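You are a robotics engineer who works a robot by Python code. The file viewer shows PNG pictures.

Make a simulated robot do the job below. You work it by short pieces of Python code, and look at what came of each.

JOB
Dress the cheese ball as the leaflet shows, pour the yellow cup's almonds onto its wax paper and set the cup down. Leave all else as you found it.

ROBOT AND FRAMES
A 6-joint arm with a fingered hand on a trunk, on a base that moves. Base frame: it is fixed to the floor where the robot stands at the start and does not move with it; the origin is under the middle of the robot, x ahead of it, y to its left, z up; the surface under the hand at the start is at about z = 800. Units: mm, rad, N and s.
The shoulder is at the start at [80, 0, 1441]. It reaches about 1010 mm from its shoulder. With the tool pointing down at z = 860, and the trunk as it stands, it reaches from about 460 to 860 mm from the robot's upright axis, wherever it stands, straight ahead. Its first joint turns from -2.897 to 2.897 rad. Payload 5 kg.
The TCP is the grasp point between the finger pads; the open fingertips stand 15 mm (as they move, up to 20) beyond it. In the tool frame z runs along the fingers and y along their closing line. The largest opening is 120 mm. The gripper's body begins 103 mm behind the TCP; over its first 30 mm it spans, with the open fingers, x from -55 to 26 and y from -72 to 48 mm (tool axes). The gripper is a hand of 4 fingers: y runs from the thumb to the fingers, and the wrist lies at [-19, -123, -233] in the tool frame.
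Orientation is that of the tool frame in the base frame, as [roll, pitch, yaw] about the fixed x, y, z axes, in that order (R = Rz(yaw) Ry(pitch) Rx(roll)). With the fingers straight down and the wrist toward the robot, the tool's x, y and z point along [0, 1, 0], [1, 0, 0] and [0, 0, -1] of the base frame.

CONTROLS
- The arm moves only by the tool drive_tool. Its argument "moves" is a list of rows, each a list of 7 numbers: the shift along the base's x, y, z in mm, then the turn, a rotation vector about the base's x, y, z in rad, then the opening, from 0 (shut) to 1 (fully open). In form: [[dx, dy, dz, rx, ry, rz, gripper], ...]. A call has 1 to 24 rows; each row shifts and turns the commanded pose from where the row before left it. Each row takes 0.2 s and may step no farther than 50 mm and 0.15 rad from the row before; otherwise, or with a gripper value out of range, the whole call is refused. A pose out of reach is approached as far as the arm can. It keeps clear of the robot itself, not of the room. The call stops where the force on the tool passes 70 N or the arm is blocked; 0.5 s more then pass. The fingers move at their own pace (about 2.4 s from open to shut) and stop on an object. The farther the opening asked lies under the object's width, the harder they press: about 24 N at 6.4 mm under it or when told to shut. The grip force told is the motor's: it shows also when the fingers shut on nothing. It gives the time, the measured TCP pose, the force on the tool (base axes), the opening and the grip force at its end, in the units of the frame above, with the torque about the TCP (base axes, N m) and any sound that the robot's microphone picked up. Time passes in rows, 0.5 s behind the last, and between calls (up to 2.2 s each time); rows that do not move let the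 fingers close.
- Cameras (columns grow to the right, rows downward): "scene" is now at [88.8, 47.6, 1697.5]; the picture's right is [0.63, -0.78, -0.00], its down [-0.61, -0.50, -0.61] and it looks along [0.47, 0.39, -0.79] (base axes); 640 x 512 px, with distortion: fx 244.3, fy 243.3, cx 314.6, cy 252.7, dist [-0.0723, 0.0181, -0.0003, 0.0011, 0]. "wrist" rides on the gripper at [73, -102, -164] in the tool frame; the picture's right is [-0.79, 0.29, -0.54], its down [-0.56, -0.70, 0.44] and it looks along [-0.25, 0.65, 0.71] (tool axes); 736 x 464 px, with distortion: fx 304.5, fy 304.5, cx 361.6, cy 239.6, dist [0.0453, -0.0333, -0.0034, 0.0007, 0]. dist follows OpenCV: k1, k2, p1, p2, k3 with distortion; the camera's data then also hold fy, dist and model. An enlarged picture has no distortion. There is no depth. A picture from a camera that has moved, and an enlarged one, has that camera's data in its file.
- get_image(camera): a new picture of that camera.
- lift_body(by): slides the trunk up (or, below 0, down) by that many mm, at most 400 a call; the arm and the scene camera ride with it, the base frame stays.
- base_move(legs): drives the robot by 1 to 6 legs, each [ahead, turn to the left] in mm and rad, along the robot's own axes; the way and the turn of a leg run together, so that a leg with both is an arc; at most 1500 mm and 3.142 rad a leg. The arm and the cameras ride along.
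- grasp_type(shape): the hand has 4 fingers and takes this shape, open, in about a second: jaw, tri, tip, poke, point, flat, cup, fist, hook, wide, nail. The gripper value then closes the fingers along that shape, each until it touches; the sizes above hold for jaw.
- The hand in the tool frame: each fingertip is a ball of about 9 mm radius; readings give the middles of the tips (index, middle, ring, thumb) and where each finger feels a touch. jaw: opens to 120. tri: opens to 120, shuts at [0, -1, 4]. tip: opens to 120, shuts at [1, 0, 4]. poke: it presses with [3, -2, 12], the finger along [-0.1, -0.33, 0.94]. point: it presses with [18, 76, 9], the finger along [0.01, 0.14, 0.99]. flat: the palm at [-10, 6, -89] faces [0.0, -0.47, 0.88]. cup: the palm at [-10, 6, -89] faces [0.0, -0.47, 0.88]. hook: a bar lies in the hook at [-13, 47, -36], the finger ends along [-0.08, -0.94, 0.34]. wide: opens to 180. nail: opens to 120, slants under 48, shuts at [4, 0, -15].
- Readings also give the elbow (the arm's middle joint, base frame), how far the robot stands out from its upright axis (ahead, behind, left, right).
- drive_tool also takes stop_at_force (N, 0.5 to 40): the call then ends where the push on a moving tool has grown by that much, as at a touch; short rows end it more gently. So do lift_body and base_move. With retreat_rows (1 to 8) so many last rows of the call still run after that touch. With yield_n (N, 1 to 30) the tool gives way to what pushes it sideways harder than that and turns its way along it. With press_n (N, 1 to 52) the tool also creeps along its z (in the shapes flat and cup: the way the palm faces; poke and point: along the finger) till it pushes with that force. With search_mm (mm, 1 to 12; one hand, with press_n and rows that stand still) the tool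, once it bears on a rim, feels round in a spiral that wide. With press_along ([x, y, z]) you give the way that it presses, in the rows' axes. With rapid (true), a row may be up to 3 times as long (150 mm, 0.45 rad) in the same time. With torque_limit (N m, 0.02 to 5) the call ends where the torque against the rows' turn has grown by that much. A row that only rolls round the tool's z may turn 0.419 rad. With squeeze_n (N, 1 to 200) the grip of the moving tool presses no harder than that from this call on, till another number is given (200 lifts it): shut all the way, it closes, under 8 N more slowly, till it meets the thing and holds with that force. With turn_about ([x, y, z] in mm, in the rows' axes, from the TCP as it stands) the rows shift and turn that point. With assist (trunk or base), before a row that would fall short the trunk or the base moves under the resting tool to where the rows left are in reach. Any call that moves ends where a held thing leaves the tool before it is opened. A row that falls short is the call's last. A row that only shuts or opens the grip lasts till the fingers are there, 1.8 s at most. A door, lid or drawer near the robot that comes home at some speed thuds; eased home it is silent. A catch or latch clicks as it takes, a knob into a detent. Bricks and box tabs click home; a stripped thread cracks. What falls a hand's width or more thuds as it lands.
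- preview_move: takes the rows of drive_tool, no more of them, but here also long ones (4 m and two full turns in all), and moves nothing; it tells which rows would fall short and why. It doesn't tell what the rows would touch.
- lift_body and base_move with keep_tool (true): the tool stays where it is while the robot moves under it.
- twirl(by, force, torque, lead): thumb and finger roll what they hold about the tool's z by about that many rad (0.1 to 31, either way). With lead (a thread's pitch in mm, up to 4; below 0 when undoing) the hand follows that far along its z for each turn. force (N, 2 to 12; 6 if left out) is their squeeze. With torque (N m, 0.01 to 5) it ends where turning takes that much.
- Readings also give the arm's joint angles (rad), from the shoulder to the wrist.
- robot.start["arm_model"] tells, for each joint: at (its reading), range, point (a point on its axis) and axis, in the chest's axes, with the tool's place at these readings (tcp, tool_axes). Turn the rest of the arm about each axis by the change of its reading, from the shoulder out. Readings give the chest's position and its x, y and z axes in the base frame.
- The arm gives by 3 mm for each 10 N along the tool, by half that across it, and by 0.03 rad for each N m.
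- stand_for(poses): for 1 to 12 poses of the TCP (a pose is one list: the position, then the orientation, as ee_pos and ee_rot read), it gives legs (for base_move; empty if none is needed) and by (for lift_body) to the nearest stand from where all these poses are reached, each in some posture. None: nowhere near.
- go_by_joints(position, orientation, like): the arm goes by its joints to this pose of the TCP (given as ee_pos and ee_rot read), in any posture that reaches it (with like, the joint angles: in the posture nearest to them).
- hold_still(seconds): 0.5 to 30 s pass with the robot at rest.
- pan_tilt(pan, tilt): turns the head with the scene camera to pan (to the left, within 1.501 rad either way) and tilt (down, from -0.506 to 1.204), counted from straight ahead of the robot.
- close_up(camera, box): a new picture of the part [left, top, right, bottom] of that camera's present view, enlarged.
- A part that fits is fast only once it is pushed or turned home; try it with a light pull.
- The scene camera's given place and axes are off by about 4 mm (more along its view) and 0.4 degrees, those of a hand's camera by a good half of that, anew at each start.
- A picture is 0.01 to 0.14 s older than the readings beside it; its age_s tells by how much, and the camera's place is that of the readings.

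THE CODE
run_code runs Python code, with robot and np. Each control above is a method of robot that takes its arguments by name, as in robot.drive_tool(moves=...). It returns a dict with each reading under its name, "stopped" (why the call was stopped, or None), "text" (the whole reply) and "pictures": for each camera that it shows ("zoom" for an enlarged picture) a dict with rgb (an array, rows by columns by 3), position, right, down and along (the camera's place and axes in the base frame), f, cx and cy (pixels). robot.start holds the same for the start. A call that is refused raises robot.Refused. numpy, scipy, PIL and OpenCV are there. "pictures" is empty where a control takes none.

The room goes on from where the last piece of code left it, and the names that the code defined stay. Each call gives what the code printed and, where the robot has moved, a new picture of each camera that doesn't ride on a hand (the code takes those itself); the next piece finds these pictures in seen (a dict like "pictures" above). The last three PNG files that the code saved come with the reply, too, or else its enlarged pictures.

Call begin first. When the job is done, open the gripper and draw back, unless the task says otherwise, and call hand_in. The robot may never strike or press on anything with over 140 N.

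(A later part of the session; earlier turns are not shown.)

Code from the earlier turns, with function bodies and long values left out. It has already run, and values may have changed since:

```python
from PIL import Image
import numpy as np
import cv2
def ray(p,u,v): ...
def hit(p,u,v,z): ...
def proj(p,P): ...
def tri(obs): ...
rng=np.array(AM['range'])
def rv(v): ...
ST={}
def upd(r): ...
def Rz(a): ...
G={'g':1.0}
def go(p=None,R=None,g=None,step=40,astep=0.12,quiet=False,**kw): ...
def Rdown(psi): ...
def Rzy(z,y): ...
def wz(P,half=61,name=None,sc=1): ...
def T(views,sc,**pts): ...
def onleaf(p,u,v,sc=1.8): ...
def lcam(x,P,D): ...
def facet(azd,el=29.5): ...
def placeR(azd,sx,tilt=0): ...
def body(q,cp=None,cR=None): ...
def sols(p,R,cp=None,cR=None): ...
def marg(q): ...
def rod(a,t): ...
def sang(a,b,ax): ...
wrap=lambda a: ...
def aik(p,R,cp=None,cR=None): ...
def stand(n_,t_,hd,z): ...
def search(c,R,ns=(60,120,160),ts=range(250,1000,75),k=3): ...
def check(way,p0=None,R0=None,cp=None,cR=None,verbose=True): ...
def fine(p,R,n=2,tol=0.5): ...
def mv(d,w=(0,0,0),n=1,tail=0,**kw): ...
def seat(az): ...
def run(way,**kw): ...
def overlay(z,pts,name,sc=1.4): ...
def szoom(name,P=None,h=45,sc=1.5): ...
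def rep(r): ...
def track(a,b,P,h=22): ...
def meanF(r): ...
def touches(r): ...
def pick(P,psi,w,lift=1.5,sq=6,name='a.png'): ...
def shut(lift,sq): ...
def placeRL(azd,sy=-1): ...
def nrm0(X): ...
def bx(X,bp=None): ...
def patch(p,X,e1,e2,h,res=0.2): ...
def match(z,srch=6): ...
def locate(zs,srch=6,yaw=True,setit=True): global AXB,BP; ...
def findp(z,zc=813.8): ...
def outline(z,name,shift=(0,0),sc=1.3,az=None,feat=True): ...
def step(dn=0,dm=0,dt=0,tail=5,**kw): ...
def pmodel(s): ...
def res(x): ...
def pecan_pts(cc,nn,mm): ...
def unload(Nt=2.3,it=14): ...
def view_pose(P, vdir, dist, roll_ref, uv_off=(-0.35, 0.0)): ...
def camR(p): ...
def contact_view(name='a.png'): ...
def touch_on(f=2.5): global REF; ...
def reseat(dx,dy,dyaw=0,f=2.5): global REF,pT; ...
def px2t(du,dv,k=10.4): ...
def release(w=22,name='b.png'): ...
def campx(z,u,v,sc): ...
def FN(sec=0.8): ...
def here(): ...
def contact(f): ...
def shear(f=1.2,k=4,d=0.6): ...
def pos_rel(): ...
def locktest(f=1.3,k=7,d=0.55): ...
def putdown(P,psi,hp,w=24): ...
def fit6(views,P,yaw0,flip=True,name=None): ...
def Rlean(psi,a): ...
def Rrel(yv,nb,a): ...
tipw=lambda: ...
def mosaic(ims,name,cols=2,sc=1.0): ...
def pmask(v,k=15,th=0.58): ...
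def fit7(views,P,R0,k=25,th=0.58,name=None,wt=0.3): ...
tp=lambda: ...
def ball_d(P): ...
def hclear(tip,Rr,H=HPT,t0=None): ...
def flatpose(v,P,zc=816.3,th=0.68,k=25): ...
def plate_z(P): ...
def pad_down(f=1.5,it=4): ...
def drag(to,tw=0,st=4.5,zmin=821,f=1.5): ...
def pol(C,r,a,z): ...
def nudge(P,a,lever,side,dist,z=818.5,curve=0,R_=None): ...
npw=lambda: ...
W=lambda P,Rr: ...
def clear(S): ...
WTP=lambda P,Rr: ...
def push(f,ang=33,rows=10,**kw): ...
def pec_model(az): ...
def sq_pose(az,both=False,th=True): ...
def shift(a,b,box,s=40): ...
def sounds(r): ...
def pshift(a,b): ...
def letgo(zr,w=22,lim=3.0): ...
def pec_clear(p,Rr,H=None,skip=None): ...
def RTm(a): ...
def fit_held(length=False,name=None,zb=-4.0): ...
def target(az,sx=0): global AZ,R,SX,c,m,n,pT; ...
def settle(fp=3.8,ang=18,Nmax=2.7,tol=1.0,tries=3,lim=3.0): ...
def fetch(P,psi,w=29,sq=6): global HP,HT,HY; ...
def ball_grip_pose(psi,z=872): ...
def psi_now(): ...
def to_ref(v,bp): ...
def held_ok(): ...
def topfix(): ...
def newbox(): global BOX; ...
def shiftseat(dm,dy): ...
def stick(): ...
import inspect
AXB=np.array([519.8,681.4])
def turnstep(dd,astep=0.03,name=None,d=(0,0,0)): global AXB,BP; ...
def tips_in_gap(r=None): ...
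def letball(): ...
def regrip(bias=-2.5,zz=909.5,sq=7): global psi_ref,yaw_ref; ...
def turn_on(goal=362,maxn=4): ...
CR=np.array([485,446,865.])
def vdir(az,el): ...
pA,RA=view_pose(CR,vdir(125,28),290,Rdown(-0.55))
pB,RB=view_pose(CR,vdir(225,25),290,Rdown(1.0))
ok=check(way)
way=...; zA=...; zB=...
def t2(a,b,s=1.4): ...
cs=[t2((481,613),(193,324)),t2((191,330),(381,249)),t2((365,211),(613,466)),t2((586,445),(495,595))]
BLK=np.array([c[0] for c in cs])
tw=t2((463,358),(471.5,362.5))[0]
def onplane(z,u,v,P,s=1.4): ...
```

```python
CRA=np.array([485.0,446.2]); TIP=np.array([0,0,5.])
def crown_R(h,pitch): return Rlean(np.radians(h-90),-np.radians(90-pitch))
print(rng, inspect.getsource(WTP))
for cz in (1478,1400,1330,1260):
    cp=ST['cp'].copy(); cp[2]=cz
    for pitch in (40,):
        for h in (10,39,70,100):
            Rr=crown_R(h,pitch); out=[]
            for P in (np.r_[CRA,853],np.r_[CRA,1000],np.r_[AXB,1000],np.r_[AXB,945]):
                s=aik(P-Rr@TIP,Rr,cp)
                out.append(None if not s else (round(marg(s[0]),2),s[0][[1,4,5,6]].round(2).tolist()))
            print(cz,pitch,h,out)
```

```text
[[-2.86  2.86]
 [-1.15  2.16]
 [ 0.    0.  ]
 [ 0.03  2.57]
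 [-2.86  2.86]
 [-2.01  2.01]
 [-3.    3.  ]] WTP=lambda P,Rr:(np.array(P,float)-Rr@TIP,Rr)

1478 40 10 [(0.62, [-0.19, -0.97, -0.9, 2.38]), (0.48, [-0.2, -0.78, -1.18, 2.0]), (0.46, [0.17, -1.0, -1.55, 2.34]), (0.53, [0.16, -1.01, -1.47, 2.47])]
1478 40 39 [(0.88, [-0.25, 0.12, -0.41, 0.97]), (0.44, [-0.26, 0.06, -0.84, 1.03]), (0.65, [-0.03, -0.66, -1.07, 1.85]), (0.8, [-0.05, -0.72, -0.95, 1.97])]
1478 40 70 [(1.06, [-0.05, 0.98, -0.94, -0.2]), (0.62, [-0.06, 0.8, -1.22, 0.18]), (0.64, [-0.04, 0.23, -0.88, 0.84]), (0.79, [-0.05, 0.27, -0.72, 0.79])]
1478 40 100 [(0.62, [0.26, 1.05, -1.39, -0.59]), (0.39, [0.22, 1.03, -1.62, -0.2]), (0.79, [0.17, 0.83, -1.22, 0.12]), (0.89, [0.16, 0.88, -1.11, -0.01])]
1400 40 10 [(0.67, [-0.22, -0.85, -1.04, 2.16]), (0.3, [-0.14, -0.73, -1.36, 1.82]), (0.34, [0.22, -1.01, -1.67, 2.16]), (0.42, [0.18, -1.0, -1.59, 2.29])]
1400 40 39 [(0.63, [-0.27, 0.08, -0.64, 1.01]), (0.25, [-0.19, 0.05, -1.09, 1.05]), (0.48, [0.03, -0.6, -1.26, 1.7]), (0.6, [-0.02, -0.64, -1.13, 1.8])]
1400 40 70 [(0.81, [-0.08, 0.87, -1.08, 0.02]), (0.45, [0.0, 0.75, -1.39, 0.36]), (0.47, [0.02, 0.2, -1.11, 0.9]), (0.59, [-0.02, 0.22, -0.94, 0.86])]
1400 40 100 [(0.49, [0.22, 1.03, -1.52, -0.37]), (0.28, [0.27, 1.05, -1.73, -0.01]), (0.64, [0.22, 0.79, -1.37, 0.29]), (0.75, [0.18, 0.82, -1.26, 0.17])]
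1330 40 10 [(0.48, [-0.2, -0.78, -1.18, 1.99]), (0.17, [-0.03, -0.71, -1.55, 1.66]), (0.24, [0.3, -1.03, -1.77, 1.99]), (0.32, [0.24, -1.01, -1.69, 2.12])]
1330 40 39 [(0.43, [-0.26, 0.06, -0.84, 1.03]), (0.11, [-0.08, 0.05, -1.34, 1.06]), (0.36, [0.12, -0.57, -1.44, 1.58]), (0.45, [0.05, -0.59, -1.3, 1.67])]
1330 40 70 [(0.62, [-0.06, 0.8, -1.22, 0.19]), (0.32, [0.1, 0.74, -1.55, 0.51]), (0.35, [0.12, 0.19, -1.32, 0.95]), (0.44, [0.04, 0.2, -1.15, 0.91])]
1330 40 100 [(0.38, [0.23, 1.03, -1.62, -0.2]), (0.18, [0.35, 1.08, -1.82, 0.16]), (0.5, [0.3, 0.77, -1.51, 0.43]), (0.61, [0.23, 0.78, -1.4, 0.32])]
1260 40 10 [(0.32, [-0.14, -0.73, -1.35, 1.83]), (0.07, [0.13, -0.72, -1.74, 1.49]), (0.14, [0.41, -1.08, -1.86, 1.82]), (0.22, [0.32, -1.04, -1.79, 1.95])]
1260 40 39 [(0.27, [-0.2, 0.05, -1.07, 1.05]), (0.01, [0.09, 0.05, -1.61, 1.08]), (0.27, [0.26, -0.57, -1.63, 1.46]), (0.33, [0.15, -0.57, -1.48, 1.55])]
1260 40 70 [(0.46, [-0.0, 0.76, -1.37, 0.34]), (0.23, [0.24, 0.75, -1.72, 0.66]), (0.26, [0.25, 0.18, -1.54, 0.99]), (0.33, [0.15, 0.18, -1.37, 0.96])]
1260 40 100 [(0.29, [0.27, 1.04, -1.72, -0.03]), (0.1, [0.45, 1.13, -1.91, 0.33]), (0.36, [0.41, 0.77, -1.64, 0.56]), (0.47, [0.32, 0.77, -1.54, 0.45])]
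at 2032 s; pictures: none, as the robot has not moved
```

```python
HT=np.array([[0,17.5,5,9],[0,-17.5,5,9],[0,28,-15,11],[0,-30,-15,11],[2,40,-40,12],[2,-42,-45,14],[8,-48,-85,22],[10,40,-70,14],[-35,30,-38,12],[-35,16,-40,11],[-35,3,-42,12],[-12,32,-36,12],[-12,18,-36,11],[-12,5,-36,11],[-38,38,-70,14],[-38,15,-105,22],[-35,-25,-120,22],[-35,-55,-145,24],[73,-102,-164,25]],float)
def blk_d(P):
    e1=np.array([np.cos(np.radians(39)),np.sin(np.radians(39))]); e2=np.array([-e1[1],e1[0]]); d=P[:,:2]-CRA
    q=np.c_[np.abs(d@e1)-34.1,np.abs(d@e2)-34.1,P[:,2]-840.6]; return np.linalg.norm(np.maximum(q,0),axis=1)+np.minimum(q.max(1),0)
def leaf_d(P,c,z0):
    pr=np.array([(8.5,22),(16,34),(24,45),(32,52),(30,68),(10,86)]); pr=np.concatenate([np.linspace(pr[i],pr[i+1],8) for i in range(len(pr)-1)])
    r=np.linalg.norm(P[:,:2]-c,axis=1); return np.hypot(r[:,None]-pr[:,0],P[:,2,None]-z0-pr[:,1]).min(1)
for cz in (1478,1400):
  cp=ST['cp'].copy(); cp[2]=cz
  for pitch in (25,32,40):
    for h in (55,100,115):
        Rr=crown_R(h,pitch); out=[]
        for P in (np.r_[CRA,853],np.r_[CRA,1000],np.r_[AXB,1000],np.r_[AXB,945]):
            s=aik(P-Rr@TIP,Rr,cp); out.append(None if not s else (round(marg(s[0]),2),s[0][[1,5]].round(2).tolist()))
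        P=np.r_[CRA,853]-Rr@TIP+HT[:,:3]@Rr.T
        print(cz,pitch,h,out,'blk',(blk_d(P)-HT[:,3])[2:].min().round(1),'leaf',(leaf_d(P,CRA,840.6)-HT[:,3])[2:].min().round(1),'pec',pec_clear(np.r_[AXB,945]-Rr@TIP,Rr,HT))
```

```text
1478 25 55 [(1.01, [-0.14, -0.68]), (0.64, [-0.21, -0.85]), (0.7, [-0.14, -0.5]), (0.87, [-0.14, -0.35])] blk 1.3 leaf 10.7 pec 9.1
1478 25 100 [(0.56, [0.41, -1.45]), (0.38, [0.27, -1.63]), (0.84, [0.17, -1.17]), (0.91, [0.18, -1.1])] blk 5.6 leaf 10.7 pec 10.6
1478 25 115 [None, (0.2, [0.44, -1.8]), (0.61, [0.35, -1.4]), (0.67, [0.37, -1.34])] blk 9.5 leaf 10.7 pec 9.1
1478 32 55 [(0.99, [-0.16, -0.64]), (0.57, [-0.2, -0.91]), (0.65, [-0.11, -0.68]), (0.81, [-0.12, -0.53])] blk 3.5 leaf 9.0 pec 14.6
1478 32 100 [(0.58, [0.33, -1.42]), (0.38, [0.25, -1.62]), (0.82, [0.17, -1.19]), (0.91, [0.17, -1.1])] blk 8.0 leaf 9.0 pec 15.6
1478 32 115 [(0.4, [0.61, -1.52]), (0.21, [0.41, -1.79]), (0.61, [0.33, -1.4]), (0.68, [0.34, -1.33])] blk 12.0 leaf 9.0 pec 14.6
1478 40 55 [(0.94, [-0.17, -0.65]), (0.5, [-0.18, -0.99]), (0.61, [-0.07, -0.88]), (0.76, [-0.08, -0.72])] blk 7.9 leaf 7.0 pec 17.3
1478 40 100 [(0.62, [0.26, -1.39]), (0.39, [0.22, -1.62]), (0.79, [0.17, -1.22]), (0.89, [0.16, -1.11])] blk 12.3 leaf 7.0 pec 16.8
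1478 40 115 [(0.48, [0.45, -1.53]), (0.22, [0.37, -1.78]), (0.6, [0.31, -1.41]), (0.69, [0.31, -1.32])] blk 14.3 leaf 7.0 pec 17.3
1400 25 55 [(0.85, [-0.2, -0.75]), (0.43, [-0.18, -1.0]), (0.5, [-0.11, -0.73]), (0.64, [-0.14, -0.57])] blk 1.3 leaf 10.7 pec 9.1
1400 25 100 [(0.45, [0.29, -1.56]), (0.31, [0.28, -1.7]), (0.74, [0.19, -1.27]), (0.81, [0.17, -1.19])] blk 5.6 leaf 10.7 pec 10.6
1400 25 115 [(0.3, [0.51, -1.71]), (0.13, [0.44, -1.88]), (0.53, [0.35, -1.48]), (0.58, [0.34, -1.42])] blk 9.5 leaf 10.7 pec 9.1
1400 32 55 [(0.77, [-0.2, -0.77]), (0.38, [-0.15, -1.09]), (0.46, [-0.07, -0.91]), (0.59, [-0.1, -0.75])] blk 3.5 leaf 9.0 pec 14.6
1400 32 100 [(0.47, [0.26, -1.54]), (0.29, [0.28, -1.71]), (0.7, [0.2, -1.31]), (0.79, [0.17, -1.22])] blk 8.0 leaf 9.0 pec 15.6
1400 32 115 [(0.31, [0.44, -1.7]), (0.13, [0.43, -1.88]), (0.51, [0.35, -1.5]), (0.58, [0.33, -1.43])] blk 12.0 leaf 9.0 pec 14.6
1400 40 55 [(0.69, [-0.19, -0.82]), (0.32, [-0.11, -1.21]), (0.44, [-0.0, -1.11]), (0.56, [-0.05, -0.95])] blk 7.9 leaf 7.0 pec 17.3
1400 40 100 [(0.49, [0.22, -1.52]), (0.28, [0.27, -1.73]), (0.64, [0.22, -1.37]), (0.75, [0.18, -1.26])] blk 12.3 leaf 7.0 pec 16.8
1400 40 115 [(0.33, [0.38, -1.68]), (0.12, [0.41, -1.88]), (0.48, [0.35, -1.53]), (0.56, [0.32, -1.44])] blk 14.3 leaf 7.0 pec 17.3
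at 2032 s; pictures: none, as the robot has not moved
```

```python
RC=crown_R(105,30); hd=np.array([np.cos(np.radians(105)),np.sin(np.radians(105)),0])
G['g']=40/120
way=[WTP(np.r_[CRA,930]-hd*110,RC),WTP(np.r_[CRA,865]-hd*75,RC),WTP(np.r_[CRA,858]-hd*50,RC)]
check(way)
print(run(way[:2],step=25,astep=0.1)); print(run(way[2:],step=8,stop_at_force=2))
print(tp(),ST['r']['fingertips'],ST['r']['opening'],ST['q'])
szoom('s.png',np.r_[CRA,860],28,1.5); zc=wz(np.r_[CRA,855],130,'a.png',1.4)
```

```text
seg [514.59 335.77 932.5 ] marg 0.38 jump 0.11 {'leaf': 259, 'ball': 287, 'crown': 86, 'tin': 301, 'table': 100, 'cup': 147} [ 0.9   0.64  0.    0.62  1.12 -1.63 -0.7 ]
  seg [505.53 369.57 867.5 ] marg -9 jump 0.05 {'leaf': 237, 'ball': 291, 'crown': 70, 'tin': 301, 'table': 63, 'cup': 101} [ 0.88  0.7   0.    0.33  1.13 -1.51 -0.89]
  seg [499.06 393.72 860.5 ] marg -9 jump 0.04 {'leaf': 230, 'ball': 255, 'crown': 38, 'tin': 310, 'table': 39, 'cup': 64} [ 0.84  0.61  0.    0.43  1.15 -1.48 -0.88]
t 2036.2 stop None pos [504.9, 364.3, 878.9] rot [-3.141, -1.048, 1.83] F [-0.6, 0.3, -0.1] open 39.7 gf 0.0 q [0.878, 0.744, 0.0, 0.22, 1.131, -1.478, -0.96]
    out of reach, approached as far as the arm can: row 3 (row 3: the arm is stretched; short by 12.0 mm and 0.0 rad)
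    joints allow a turn about the tool's z of: [0.0, 0.0]
False
True
[498.58 399.58 857.19] [[1.3, 29.0, 4.6], [-11.5, -4.0, -54.6], [-32.7, -8.1, -64.9], [-0.5, -30.4, 4.5]] 39.7 [ 0.84  0.62  0.    0.41  1.15 -1.48 -0.89]
at 2038 s; pictures: scene, s.png, a.png
```

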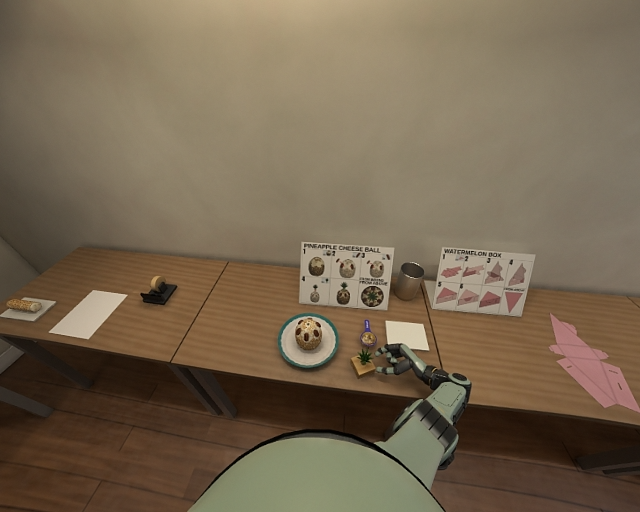

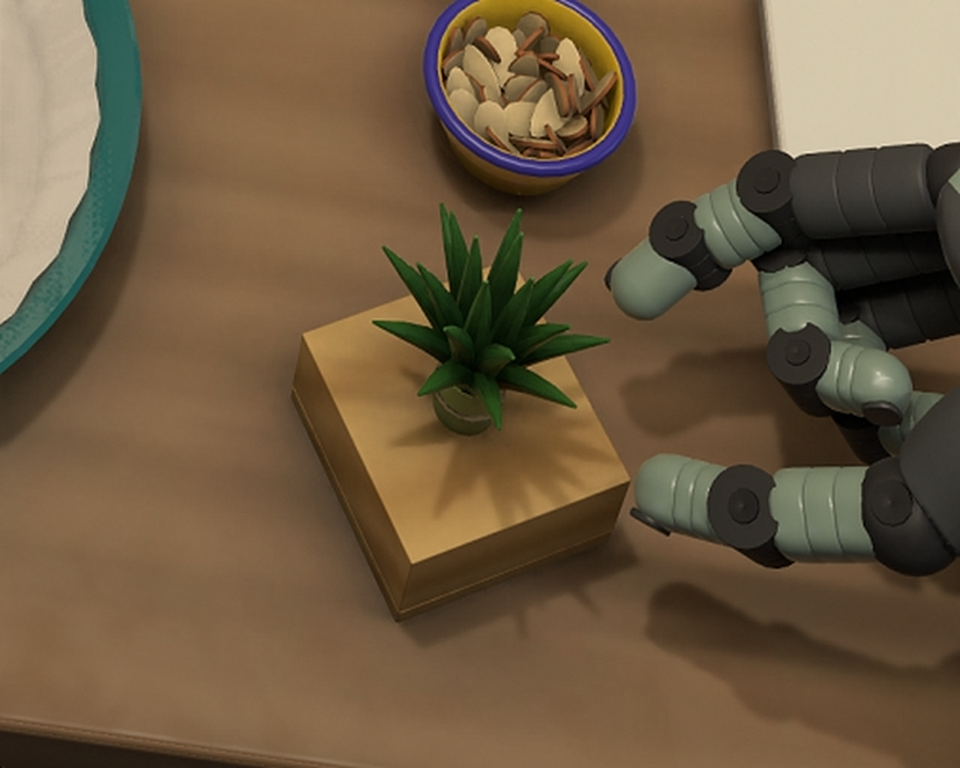

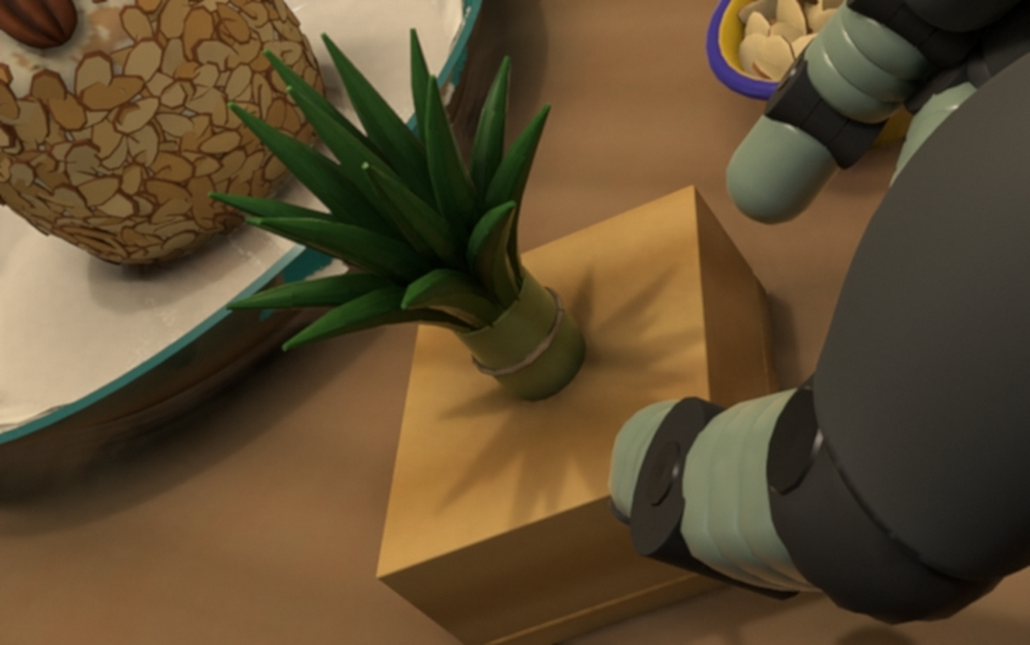

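```python
r=upd(robot.lift_body(by=-45,keep_tool=True)); print(ST['cp'],tp(),ST['q'])
def drawcrown(z,name,c=None,z0=840.6,sc=1.4,Rc=np.eye(3),extra=[]):
    c=CRA if c is None else c
    im=cv2.resize(z['rgb'],None,fx=sc,fy=sc,interpolation=cv2.INTER_CUBIC); a=np.linspace(0,2*np.pi,30)
    for rr,h_ in ((8.5,0),(10,12.5),(8.5,22.5)):
        P=np.r_[c,z0]+np.c_[rr*np.cos(a),rr*np.sin(a),np.full(30,h_)]@Rc.T
        cv2.polylines(im,[(proj(z,P)*sc*16).astype('int32')],True,(255,0,255),1,cv2.LINE_AA,4)
    for X in extra: u,v=proj(z,X)[0]*sc; cv2.drawMarker(im,(int(u),int(v)),(0,255,255),cv2.MARKER_CROSS,11,1)
    Image.fromarray(im).save(name)
go(*WTP(np.r_[CRA,856]-hd*25,RC),step=6,stop_at_force=2)
ft=ST['p']+np.array(ST['r']['fingertips'])@ST['R'].T
zc=wz(np.r_[CRA,853],100); drawcrown(zc,'a.png',extra=list(BLK)+[ft[0],ft[3]]); print(tp())
```

```text
[ -88.1  442.1 1432. ] [500.08 397.38 857.19] [ 0.84  0.48  0.    0.81  1.14 -1.59 -0.64]
t 2041.3 stop None pos [492.9, 418.9, 859.3] rot [-3.137, -1.045, 1.827] F [0.1, 0.4, 0.0] open 39.7 gf 0.0 q [0.806, 0.412, 0.0, 0.927, 1.145, -1.578, -0.592]
    joints allow a turn about the tool's z of: [1.92, -0.349]
[491.78 423.08 856.79]
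at 2041 s; pictures: scene, a.png
```

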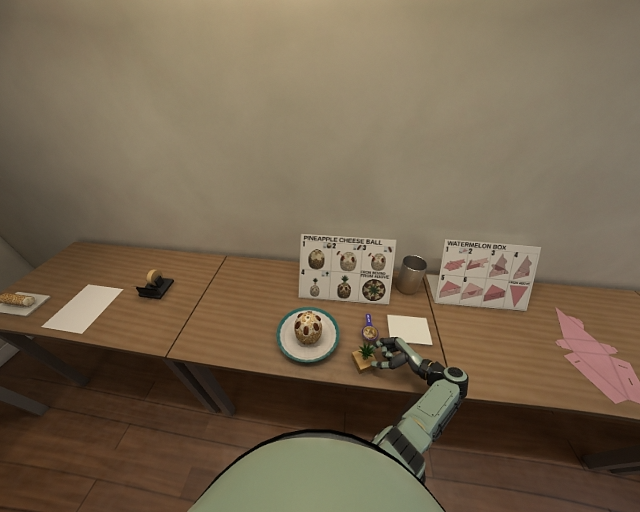

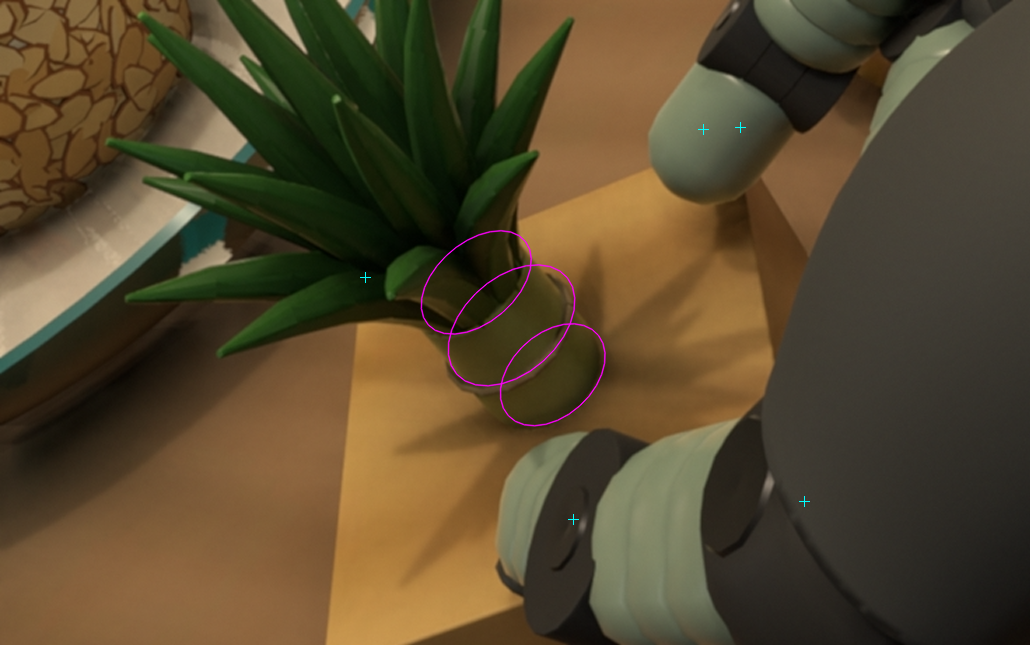

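```python
r=go(*WTP(np.r_[CRA,853.5],RC),step=4,stop_at_force=2); print(tp(),touches(r))
G['g']=28/120; r=mv([0,0,0],n=1,tail=1,squeeze_n=2); print(r['opening'],r['fingertips'],touches(r),meanF(r),tp())
ft=ST['p']+np.array(ST['r']['fingertips'])@ST['R'].T; print(ft[[0,3]],ft[[0,3]].mean(0))
zc=wz(np.r_[CRA,853],100); drawcrown(zc,'a.png',extra=[ft[0],ft[3]]); szoom('s.png',np.r_[CRA,860],22,1.5)
```

```text
t 2043.1 stop None pos [485.7, 442.4, 855.7] rot [-3.137, -1.045, 1.827] F [0.2, -0.4, -0.3] open 39.7 gf 0.1 q [0.775, 0.353, 0.0, 1.012, 1.15, -1.56, -0.555]
    joints allow a turn about the tool's z of: [1.745, -0.349]
[484.58 446.58 853.19] []
27.9 [[1.5, 24.0, 5.0], [-10.9, -3.9, -55.1], [-32.7, -8.1, -64.9], [-0.1, -25.3, 4.7]] [] [ 0.19 -0.12  0.08] [484.58 446.38 853.19]
[[507.58 453.28 854.43]
 [460.21 439.57 853.31]] [483.9  446.42 853.87]
at 2044 s; pictures: scene, a.png, s.png
```

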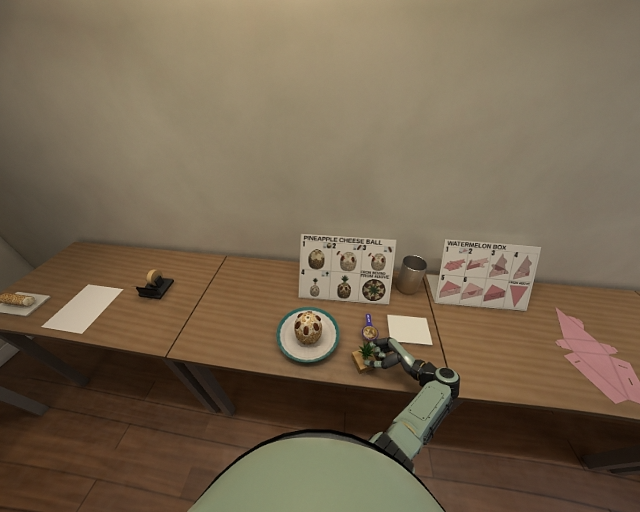

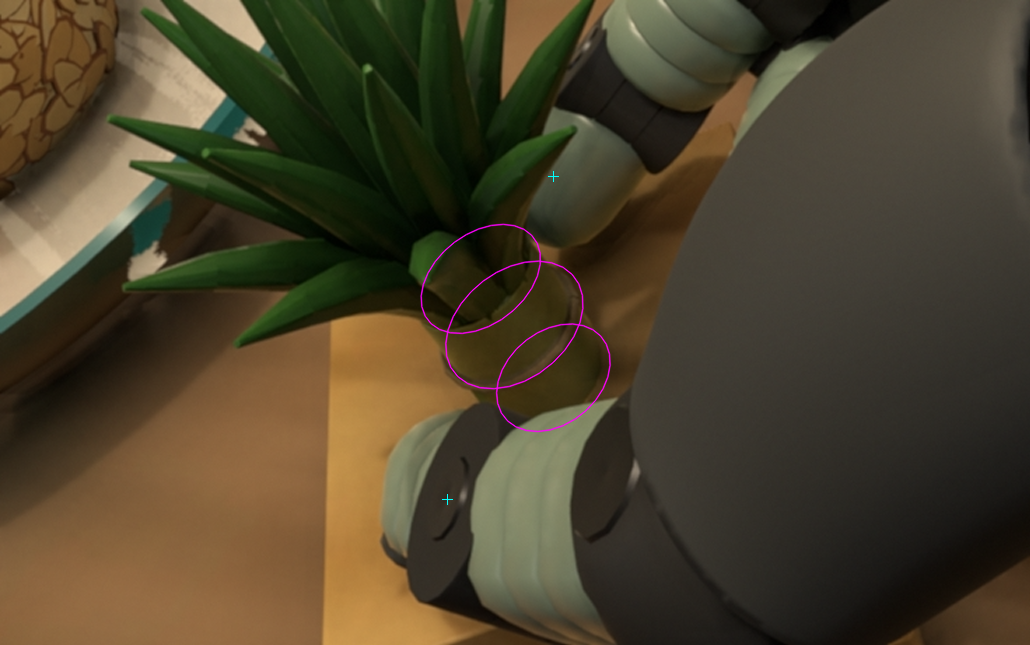

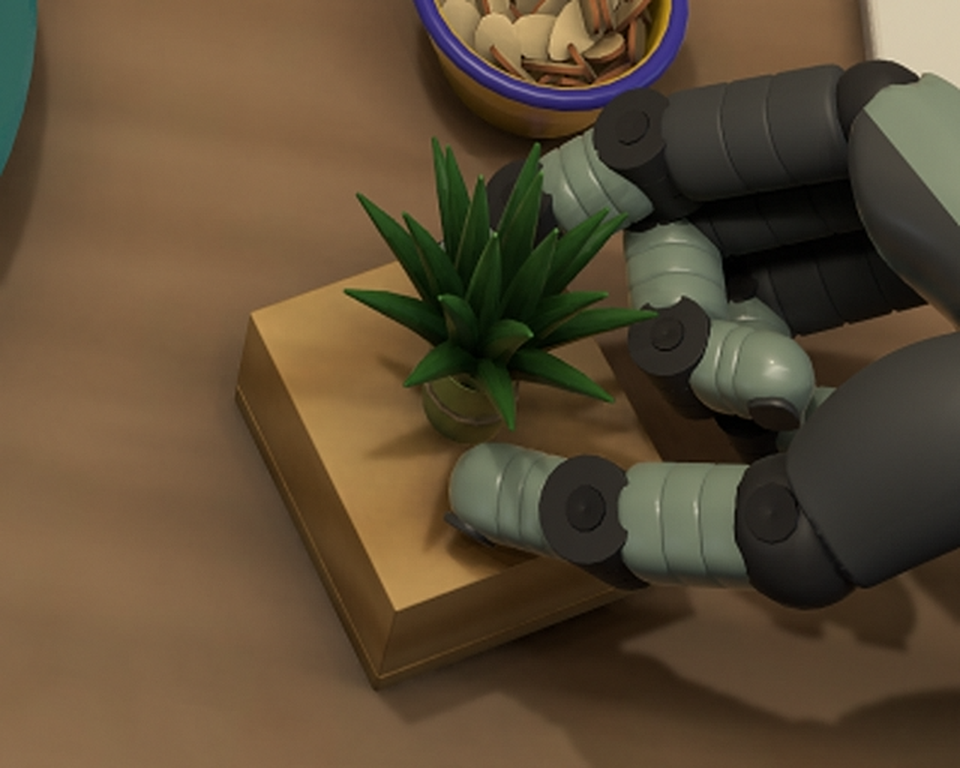

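```python
G['g']=0.0; r=mv([0,0,0],n=1,tail=4,squeeze_n=2); print(r['opening'],r['grip_force'],r['fingertips'],touches(r),meanF(r),tp())
r=mv([0,0,0],n=1,tail=3,squeeze_n=10); print(r['opening'],r['grip_force'],r['fingertips'],touches(r),meanF(r),tp())
ft=ST['p']+np.array(ST['r']['fingertips'])@ST['R'].T; print(ft[[0,3]],ft[[0,3]].mean(0))
zc=wz(np.r_[CRA,853],100); zgrip=zc; drawcrown(zc,'a.png',extra=[ft[0],ft[3]]); zs=szoom('s.png',np.r_[CRA,860],22,1.5); drawcrown(zs,'s.png',sc=1.5,extra=[ft[0],ft[3]]+list(BLK))
```

```text
13.5 2.0 [[2.2, 16.3, 4.7], [-10.6, -4.0, -59.9], [-32.9, -7.7, -70.7], [0.2, -18.2, 4.1]] ['touch: [[2.2, 7.8, 5.5], -, -, [1.5, -10.3, 5.9]]'] [ 0.05  0.41 -0.1 ] [484.58 446.38 853.19]
14.2 10.0 [[2.2, 15.4, 5.3], [-11.3, -3.1, -69.2], [-34.0, -4.7, -77.0], [-0.1, -17.5, 3.1]] ['touch: [[2.1, 8.3, 4.5], -, -, [1.0, -10.2, 4.9]]'] [-0.05  0.26  0.07] [484.58 446.38 853.19]
[[499.12 451.66 854.91]
 [468.11 440.24 854.1 ]] [483.61 445.95 854.5 ]
at 2047 s; pictures: scene, a.png, s.png
```

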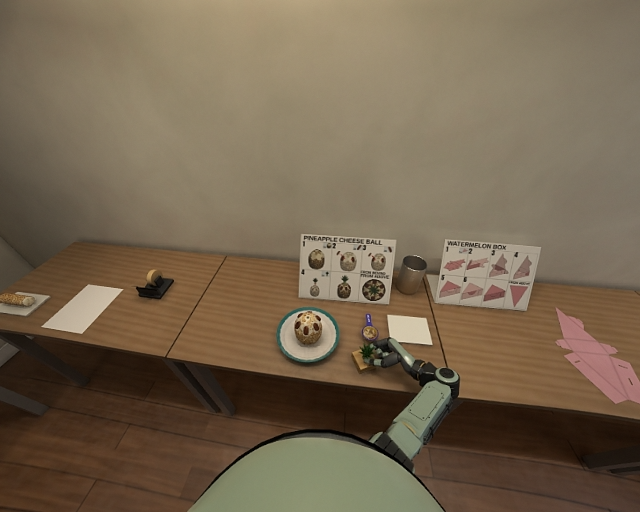

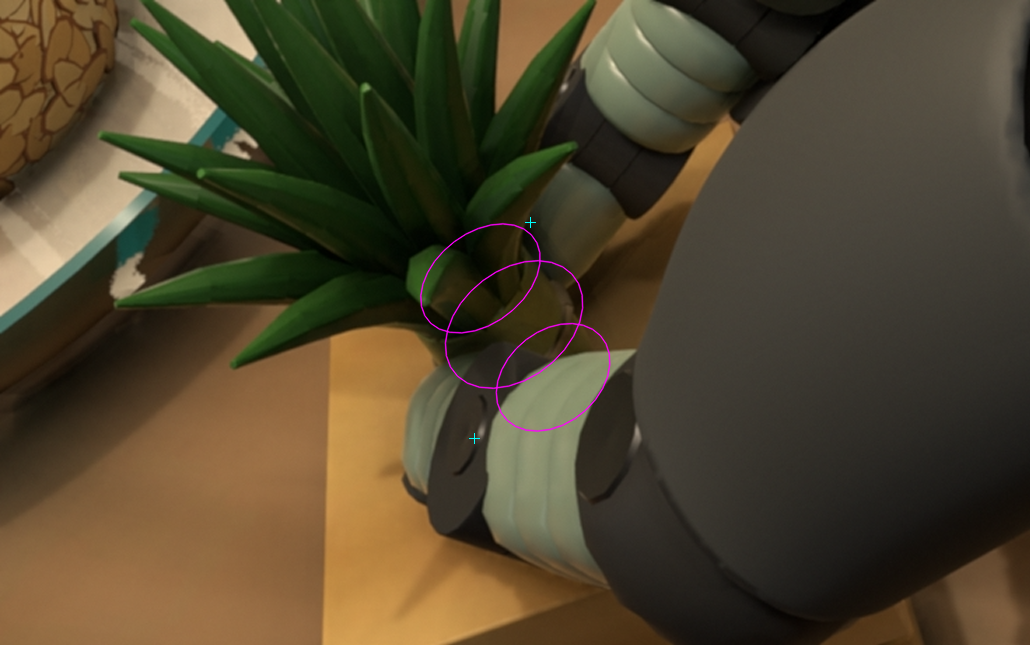

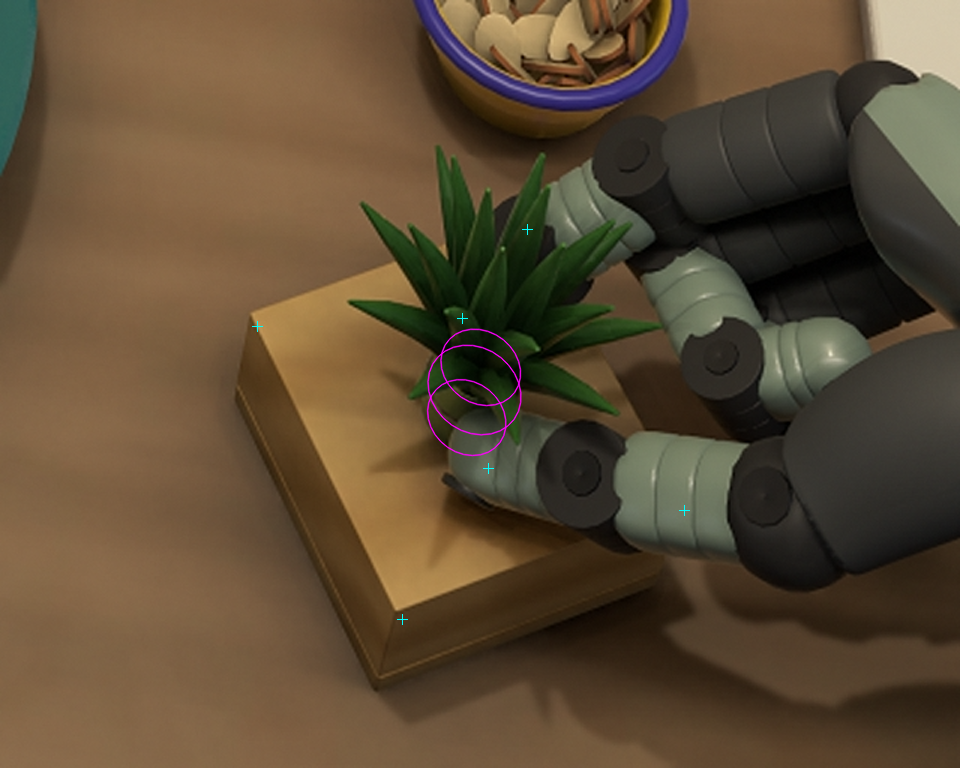

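```python
r=mv([0,0,12],n=4,tail=1,stop_at_force=4); print(r['stopped'],meanF(r),tp(),r['opening'],touches(r))
zs=szoom('s0.png',np.r_[CRA,865],22,1.2)
if not r['stopped']:
    r=mv([0,0,45],n=9,tail=2,stop_at_force=4); print(r['stopped'],meanF(r),tp(),r['opening'],touches(r))
zs=szoom('s.png',np.r_[CRA,890],24,1.5); zc=wz(tp()-[0,0,10],120,'a.png',1.4)
```

```text
None [-0.2  0.  -0.3] [484.78 445.18 863.19] 14.2 ['touch: [[1.7, 8.9, 4.6], -, -, [1.5, -10.0, 4.9]]']
None [ 0.15 -0.3   0.02] [484.58 445.28 910.39] 14.2 ['touch: [[2.2, 8.5, 4.8], -, -, [1.5, -10.5, 4.7]]']
at 2051 s; pictures: scene, s0.png, s.png, a.png
```

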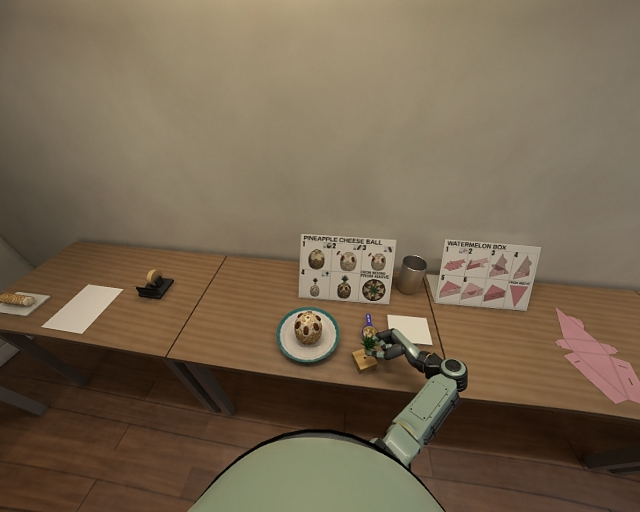

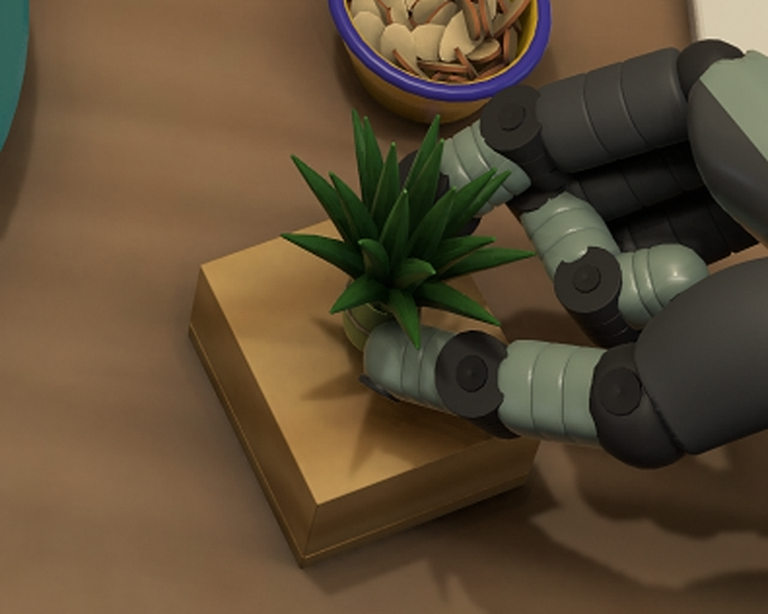

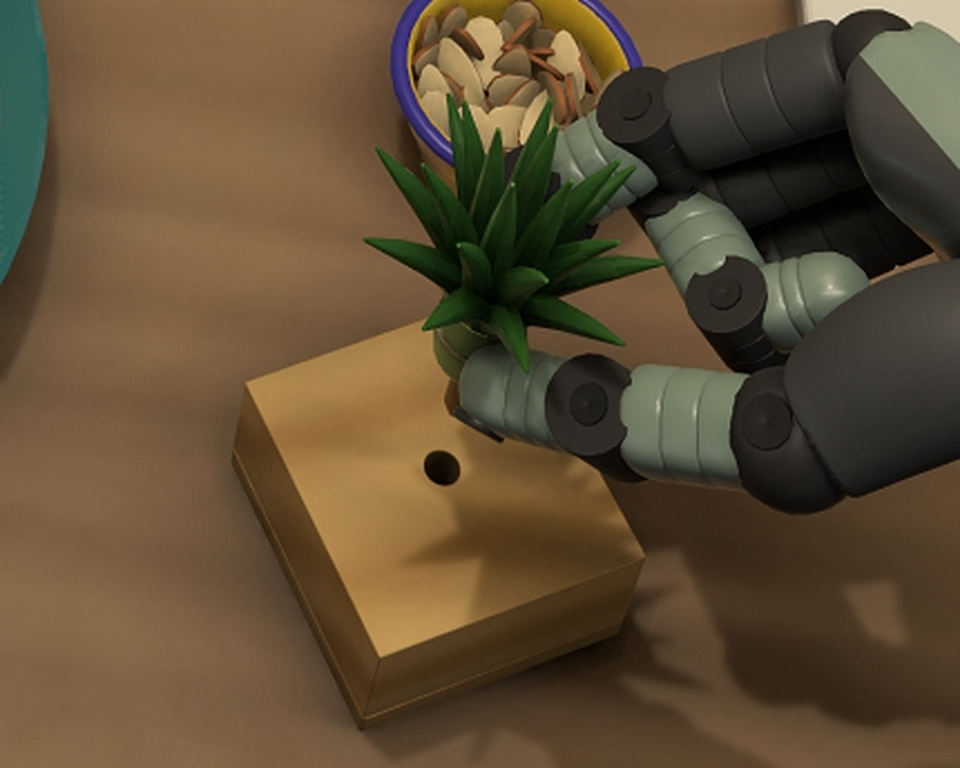

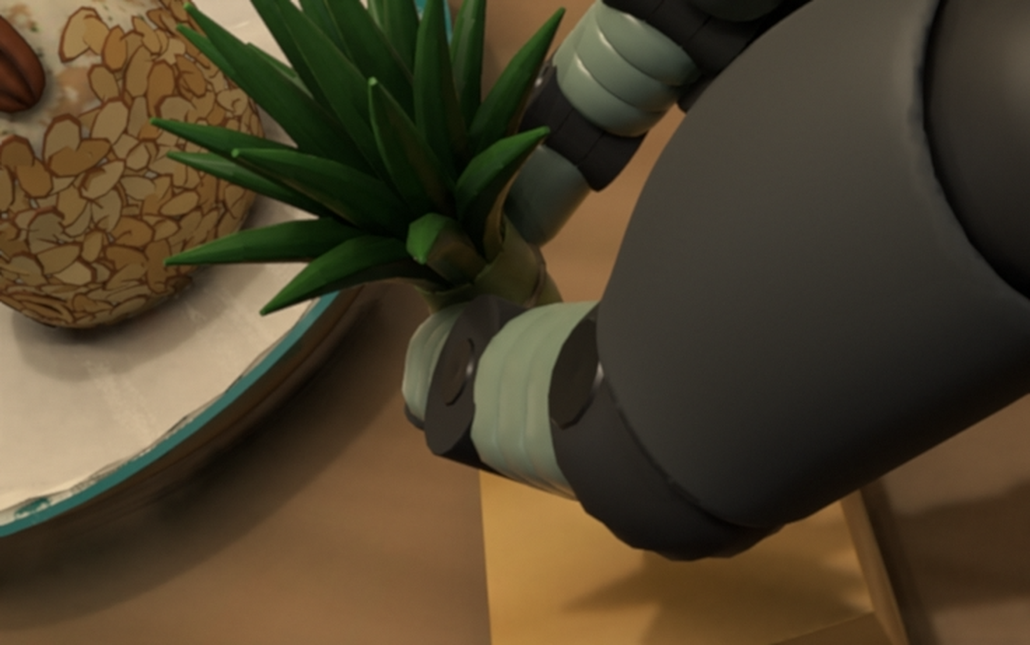

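```python
zheld=wz(tp()-[0,0,10],120)
PV=np.array([440,480,1060.])
RV1=rv(hd*np.radians(35))@RC
print((RV1@RC.T)[:,2])
way=[WTP(np.r_[CRA,990],RC),WTP(PV,RV1)]
if check(way):
    print(run(way,step=20,astep=0.08))
    zs1=szoom('s.png',tp(),26,1.5); zs1['tp']=ST['p'].copy(); zs1['tR']=ST['R'].copy(); zs1['ft']=np.array(ST['r']['fingertips'])
    print(ST['r']['opening'],touches(ST['r']))
```

```text
[0.55 0.15 0.82]
  seg [486.12 442.02 992.5 ] marg 0.28 jump 0.02 {'leaf': 249, 'ball': 213, 'crown': 19, 'tin': 333, 'table': 92, 'cup': 71} [ 0.77  0.31  0.    1.48  1.18 -1.73 -0.16]
  seg [ 442.51  476.19 1062.05] marg -0.13 jump 0.05 {'leaf': 286, 'ball': 226, 'crown': 75, 'tin': 343, 'table': 171, 'cup': 140} [ 0.65  0.4   0.    1.71  0.99 -2.14  0.54]
at 2051 s; pictures: 2832_zoom.png
```

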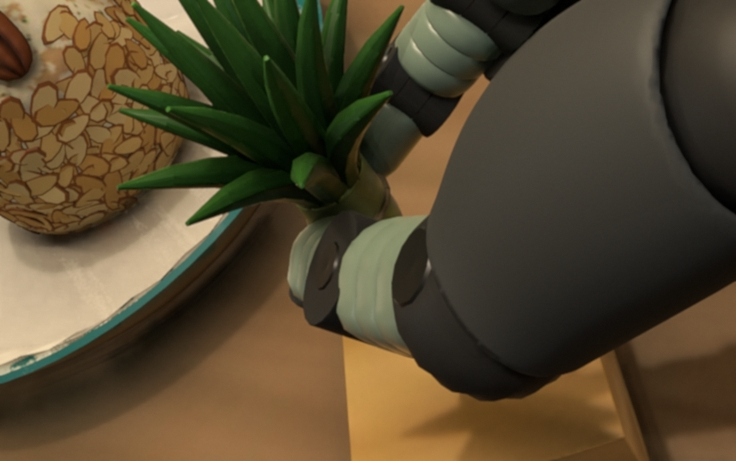

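```python
sc_=robot.get_image(camera='scene')['pictures']['scene']; SC=np.array(sc_['position']); print(SC)
UPt=RC.T@np.array([0,0,1.]); Ft=RC.T@hd; Lt=np.cross(UPt,Ft)
res=[]
for P in ([500,560,1060],[520,640,1080],[560,600,1100],[600,560,1100],[540,480,1040]):
  P=np.array(P,float)
  for h in range(30,131,15):
    for roll in (-20,0,15,30,45):
      for pitch in (30,10,-10,-30):
        hv=np.array([np.cos(np.radians(h)),np.sin(np.radians(h)),0]); Rr=rv(hv*np.radians(roll))@crown_R(h,pitch)
        s=aik(P-Rr@TIP,Rr)
        if not s or marg(s[0])<0.12 or s[0][1]<-0.2: continue
        v=Rr.T@(SC-P); v/=np.linalg.norm(v); el=np.degrees(np.arcsin(v@UPt)); az=np.degrees(np.arctan2(v@Lt,v@Ft))
        if el<36 and -60<az<125: res.append((P.tolist(),h,roll,pitch,round(el),round(az),round(marg(s[0]),2),s[0][4:].round(2).tolist(),min(clear(body(s[0])).values())))
res.sort(key=lambda t:t[5])
for t in res[::max(1,len(res)//45)]: print(t)
```

```text
[  22.5  478.  1705.6]
([500.0, 560.0, 1060.0], 105, -20, -30, 25, 19, 0.19, [2.15, -1.81, -0.47], -21)
([500.0, 560.0, 1060.0], 120, 0, -30, 13, 35, 0.23, [1.93, -1.78, 0.01], 5)
([560.0, 600.0, 1100.0], 120, 0, -30, 11, 41, 0.32, [1.97, -1.69, -0.01], 6)
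([520.0, 640.0, 1080.0], 105, 0, -30, 24, 45, 0.68, [2.06, -1.33, 0.0], -42)
([500.0, 560.0, 1060.0], 105, 0, -10, 35, 47, 0.49, [1.71, -1.52, 0.07], 54)
([540.0, 480.0, 1040.0], 120, 15, -10, 16, 49, 0.17, [1.47, -1.84, 0.04], 80)
([500.0, 560.0, 1060.0], 105, 15, -30, 15, 54, 0.62, [1.83, -1.39, 0.38], 23)
([540.0, 480.0, 1040.0], 120, 15, 10, 29, 55, 0.13, [1.26, -1.87, 0.0], 110)
([560.0, 600.0, 1100.0], 120, 15, -10, 17, 58, 0.36, [1.55, -1.65, 0.34], 115)
([560.0, 600.0, 1100.0], 105, 15, -30, 14, 60, 0.75, [1.82, -1.26, 0.43], 17)
([500.0, 560.0, 1060.0], 120, 15, 10, 31, 61, 0.18, [1.32, -1.83, 0.24], 106)
([500.0, 560.0, 1060.0], 120, 30, -10, 10, 64, 0.22, [1.41, -1.79, 0.59], 69)
([600.0, 560.0, 1100.0], 105, 15, -10, 20, 65, 0.55, [1.54, -1.46, 0.39], 126)
([560.0, 600.0, 1100.0], 75, 15, -30, 33, 67, 0.93, [1.93, -0.58, 0.26], 57)
([520.0, 640.0, 1080.0], 120, 15, 10, 30, 68, 0.3, [1.3, -1.71, 0.33], 123)
([560.0, 600.0, 1100.0], 120, 30, -10, 7, 69, 0.31, [1.4, -1.7, 0.64], 135)
([540.0, 480.0, 1040.0], 90, 30, -30, 11, 71, 0.8, [1.63, -1.21, 0.68], 23)
([540.0, 480.0, 1040.0], 120, 45, -30, -10, 72, 0.26, [1.42, -1.75, 0.84], 44)
([540.0, 480.0, 1040.0], 105, 30, 10, 18, 73, 0.21, [1.16, -1.8, 0.46], 93)
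([500.0, 560.0, 1060.0], 120, 45, -10, 0, 75, 0.14, [1.28, -1.87, 0.86], 69)
([560.0, 600.0, 1100.0], 120, 15, 30, 33, 76, 0.16, [1.06, -1.85, 0.21], 194)
([520.0, 640.0, 1080.0], 90, 30, -30, 21, 77, 0.82, [1.52, -0.81, 0.84], 76)
([500.0, 560.0, 1060.0], 90, 30, -10, 22, 79, 0.68, [1.32, -1.32, 0.82], 58)
([600.0, 560.0, 1100.0], 90, 30, -30, 13, 79, 1.02, [1.54, -0.98, 0.85], 69)
([500.0, 560.0, 1060.0], 105, 45, -30, 1, 81, 0.6, [1.39, -1.41, 1.11], 42)
([600.0, 560.0, 1100.0], 75, 15, -10, 36, 81, 0.89, [1.35, -0.88, 0.63], 99)
([540.0, 480.0, 1040.0], 90, 30, 10, 21, 82, 0.38, [1.13, -1.63, 0.64], 85)
([540.0, 480.0, 1040.0], 90, 45, -30, 4, 84, 0.76, [1.38, -1.25, 1.08], 28)
([600.0, 560.0, 1100.0], 105, 30, 30, 16, 85, 0.16, [0.92, -1.85, 0.48], 204)
([540.0, 480.0, 1040.0], 90, 45, -10, 6, 86, 0.47, [1.22, -1.53, 1.0], 51)
([560.0, 600.0, 1100.0], 105, 45, -30, 0, 87, 0.7, [1.34, -1.31, 1.22], 101)
([540.0, 480.0, 1040.0], 60, 30, -10, 31, 88, 0.7, [1.13, -0.83, 0.96], 44)
([520.0, 640.0, 1080.0], 105, 45, 10, 5, 90, 0.22, [1.06, -1.79, 0.98], 115)
([560.0, 600.0, 1100.0], 75, 30, -10, 28, 91, 0.66, [1.04, -0.95, 1.13], 112)
([520.0, 640.0, 1080.0], 105, 15, 30, 35, 92, 0.33, [0.97, -1.68, 0.47], 149)
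([500.0, 560.0, 1060.0], 90, 45, 10, 10, 93, 0.27, [1.04, -1.74, 1.05], 81)
([500.0, 560.0, 1060.0], 75, 45, -10, 17, 95, 0.56, [1.02, -1.19, 1.3], 65)
([500.0, 560.0, 1060.0], 75, 30, 10, 29, 96, 0.57, [0.95, -1.37, 0.98], 84)
([600.0, 560.0, 1100.0], 60, 30, -10, 33, 97, 0.65, [0.77, -0.72, 1.36], 109)
([560.0, 600.0, 1100.0], 90, 30, 30, 18, 99, 0.24, [0.84, -1.77, 0.82], 181)
([560.0, 600.0, 1100.0], 75, 45, -10, 16, 100, 0.61, [0.9, -1.15, 1.48], 114)
([560.0, 600.0, 1100.0], 75, 30, 10, 25, 101, 0.63, [0.86, -1.33, 1.12], 140)
([520.0, 640.0, 1080.0], 60, 45, -10, 29, 104, 0.44, [0.42, -0.81, 1.91], 95)
([560.0, 600.0, 1100.0], 60, 45, -10, 25, 105, 0.48, [0.54, -0.92, 1.8], 117)
([600.0, 560.0, 1100.0], 75, 45, 30, 3, 106, 0.2, [0.77, -1.8, 1.12], 170)
([560.0, 600.0, 1100.0], 45, 45, -10, 35, 109, 0.43, [-0.02, -0.81, 2.33], 125)
([600.0, 560.0, 1100.0], 45, 45, -10, 31, 110, 0.52, [0.16, -0.81, 2.16], 112)
([520.0, 640.0, 1080.0], 75, 30, 30, 23, 112, 0.39, [0.65, -1.62, 1.09], 144)
([520.0, 640.0, 1080.0], 60, 45, 10, 23, 113, 0.42, [0.55, -1.29, 1.65], 116)
([600.0, 560.0, 1100.0], 60, 30, 30, 21, 117, 0.45, [0.54, -1.56, 1.21], 169)
([520.0, 640.0, 1080.0], 45, 45, 10, 31, 119, 0.34, [0.18, -1.16, 2.01], 114)
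([540.0, 480.0, 1040.0], 45, 30, 30, 28, 120, 0.47, [0.46, -1.42, 1.26], 88)
([600.0, 560.0, 1100.0], 45, 45, 30, 12, 125, 0.37, [0.46, -1.64, 1.61], 151)
at 2051 s; pictures: none, as the robot has not moved
```

```python
def crR(h,roll,pitch):
    hv=np.array([np.cos(np.radians(h)),np.sin(np.radians(h)),0]); return rv(hv*np.radians(roll))@crown_R(h,pitch)
def sview(name):
    z=szoom(name,tp(),24,1.5); z['tp']=ST['p'].copy(); z['tR']=ST['R'].copy(); z['ft']=np.array(ST['r']['fingertips']); print(ST['r']['opening'],touches(ST['r'])); return z
way=[WTP(np.r_[CRA,1000],RC),WTP([530,520,1080],crR(105,5,15)),WTP([560,600,1100],crR(118,15,-10))]
if check(way):
    print(run(way,step=20,astep=0.07)); zs1=sview('s1.png')
    way=[WTP([600,560,1100],crR(60,30,30))]
    if check(way):
        print(run(way,step=20,astep=0.07)); zs2=sview('s2.png')
        z=wz(tp()+ST['R']@(-10*UPt),120); print(shift(zheld,z,(100,40,400,230)))
```

```text
seg [ 486.12  442.02 1002.5 ] marg 0.27 jump 0.02 {'leaf': 249, 'ball': 213, 'crown': 19, 'tin': 333, 'table': 92, 'cup': 71} [ 0.77  0.32  0.    1.5   1.19 -1.74 -0.14]
  seg [ 531.36  515.36 1081.29] marg 0.27 jump 0.02 {'leaf': 266, 'ball': 217, 'crown': 83, 'tin': 338, 'table': 181, 'cup': 149} [ 0.63  0.39  0.    1.48  1.32 -1.65  0.2 ]
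  seg [ 562.11  595.55 1099.16] marg 0.36 jump 0.03 {'leaf': 217, 'ball': 150, 'crown': 112, 'tin': 314, 'table': 186, 'cup': 169} [ 0.47  0.51  0.    1.1   1.55 -1.62  0.36]
True
12.3 ['touch: [[2.6, 9.1, 6.0], -, -, [2.4, -10.5, 4.7]]']
  seg [ 598.92  555.62 1102.17] marg 0.4 jump 0.08 {'leaf': 215, 'ball': 150, 'crown': 110, 'tin': 315, 'table': 185, 'cup': 169} [ 0.37  0.34  0.    1.93  0.54 -1.56  1.21]
True
13.5 ['touch: [[1.5, 7.9, 5.1], -, -, [0.8, -9.7, 4.6]]']
(array([-8.41, -1.04], dtype=float32), 0.66)
at 2059 s; pictures: scene, s1.png, s2.png
```

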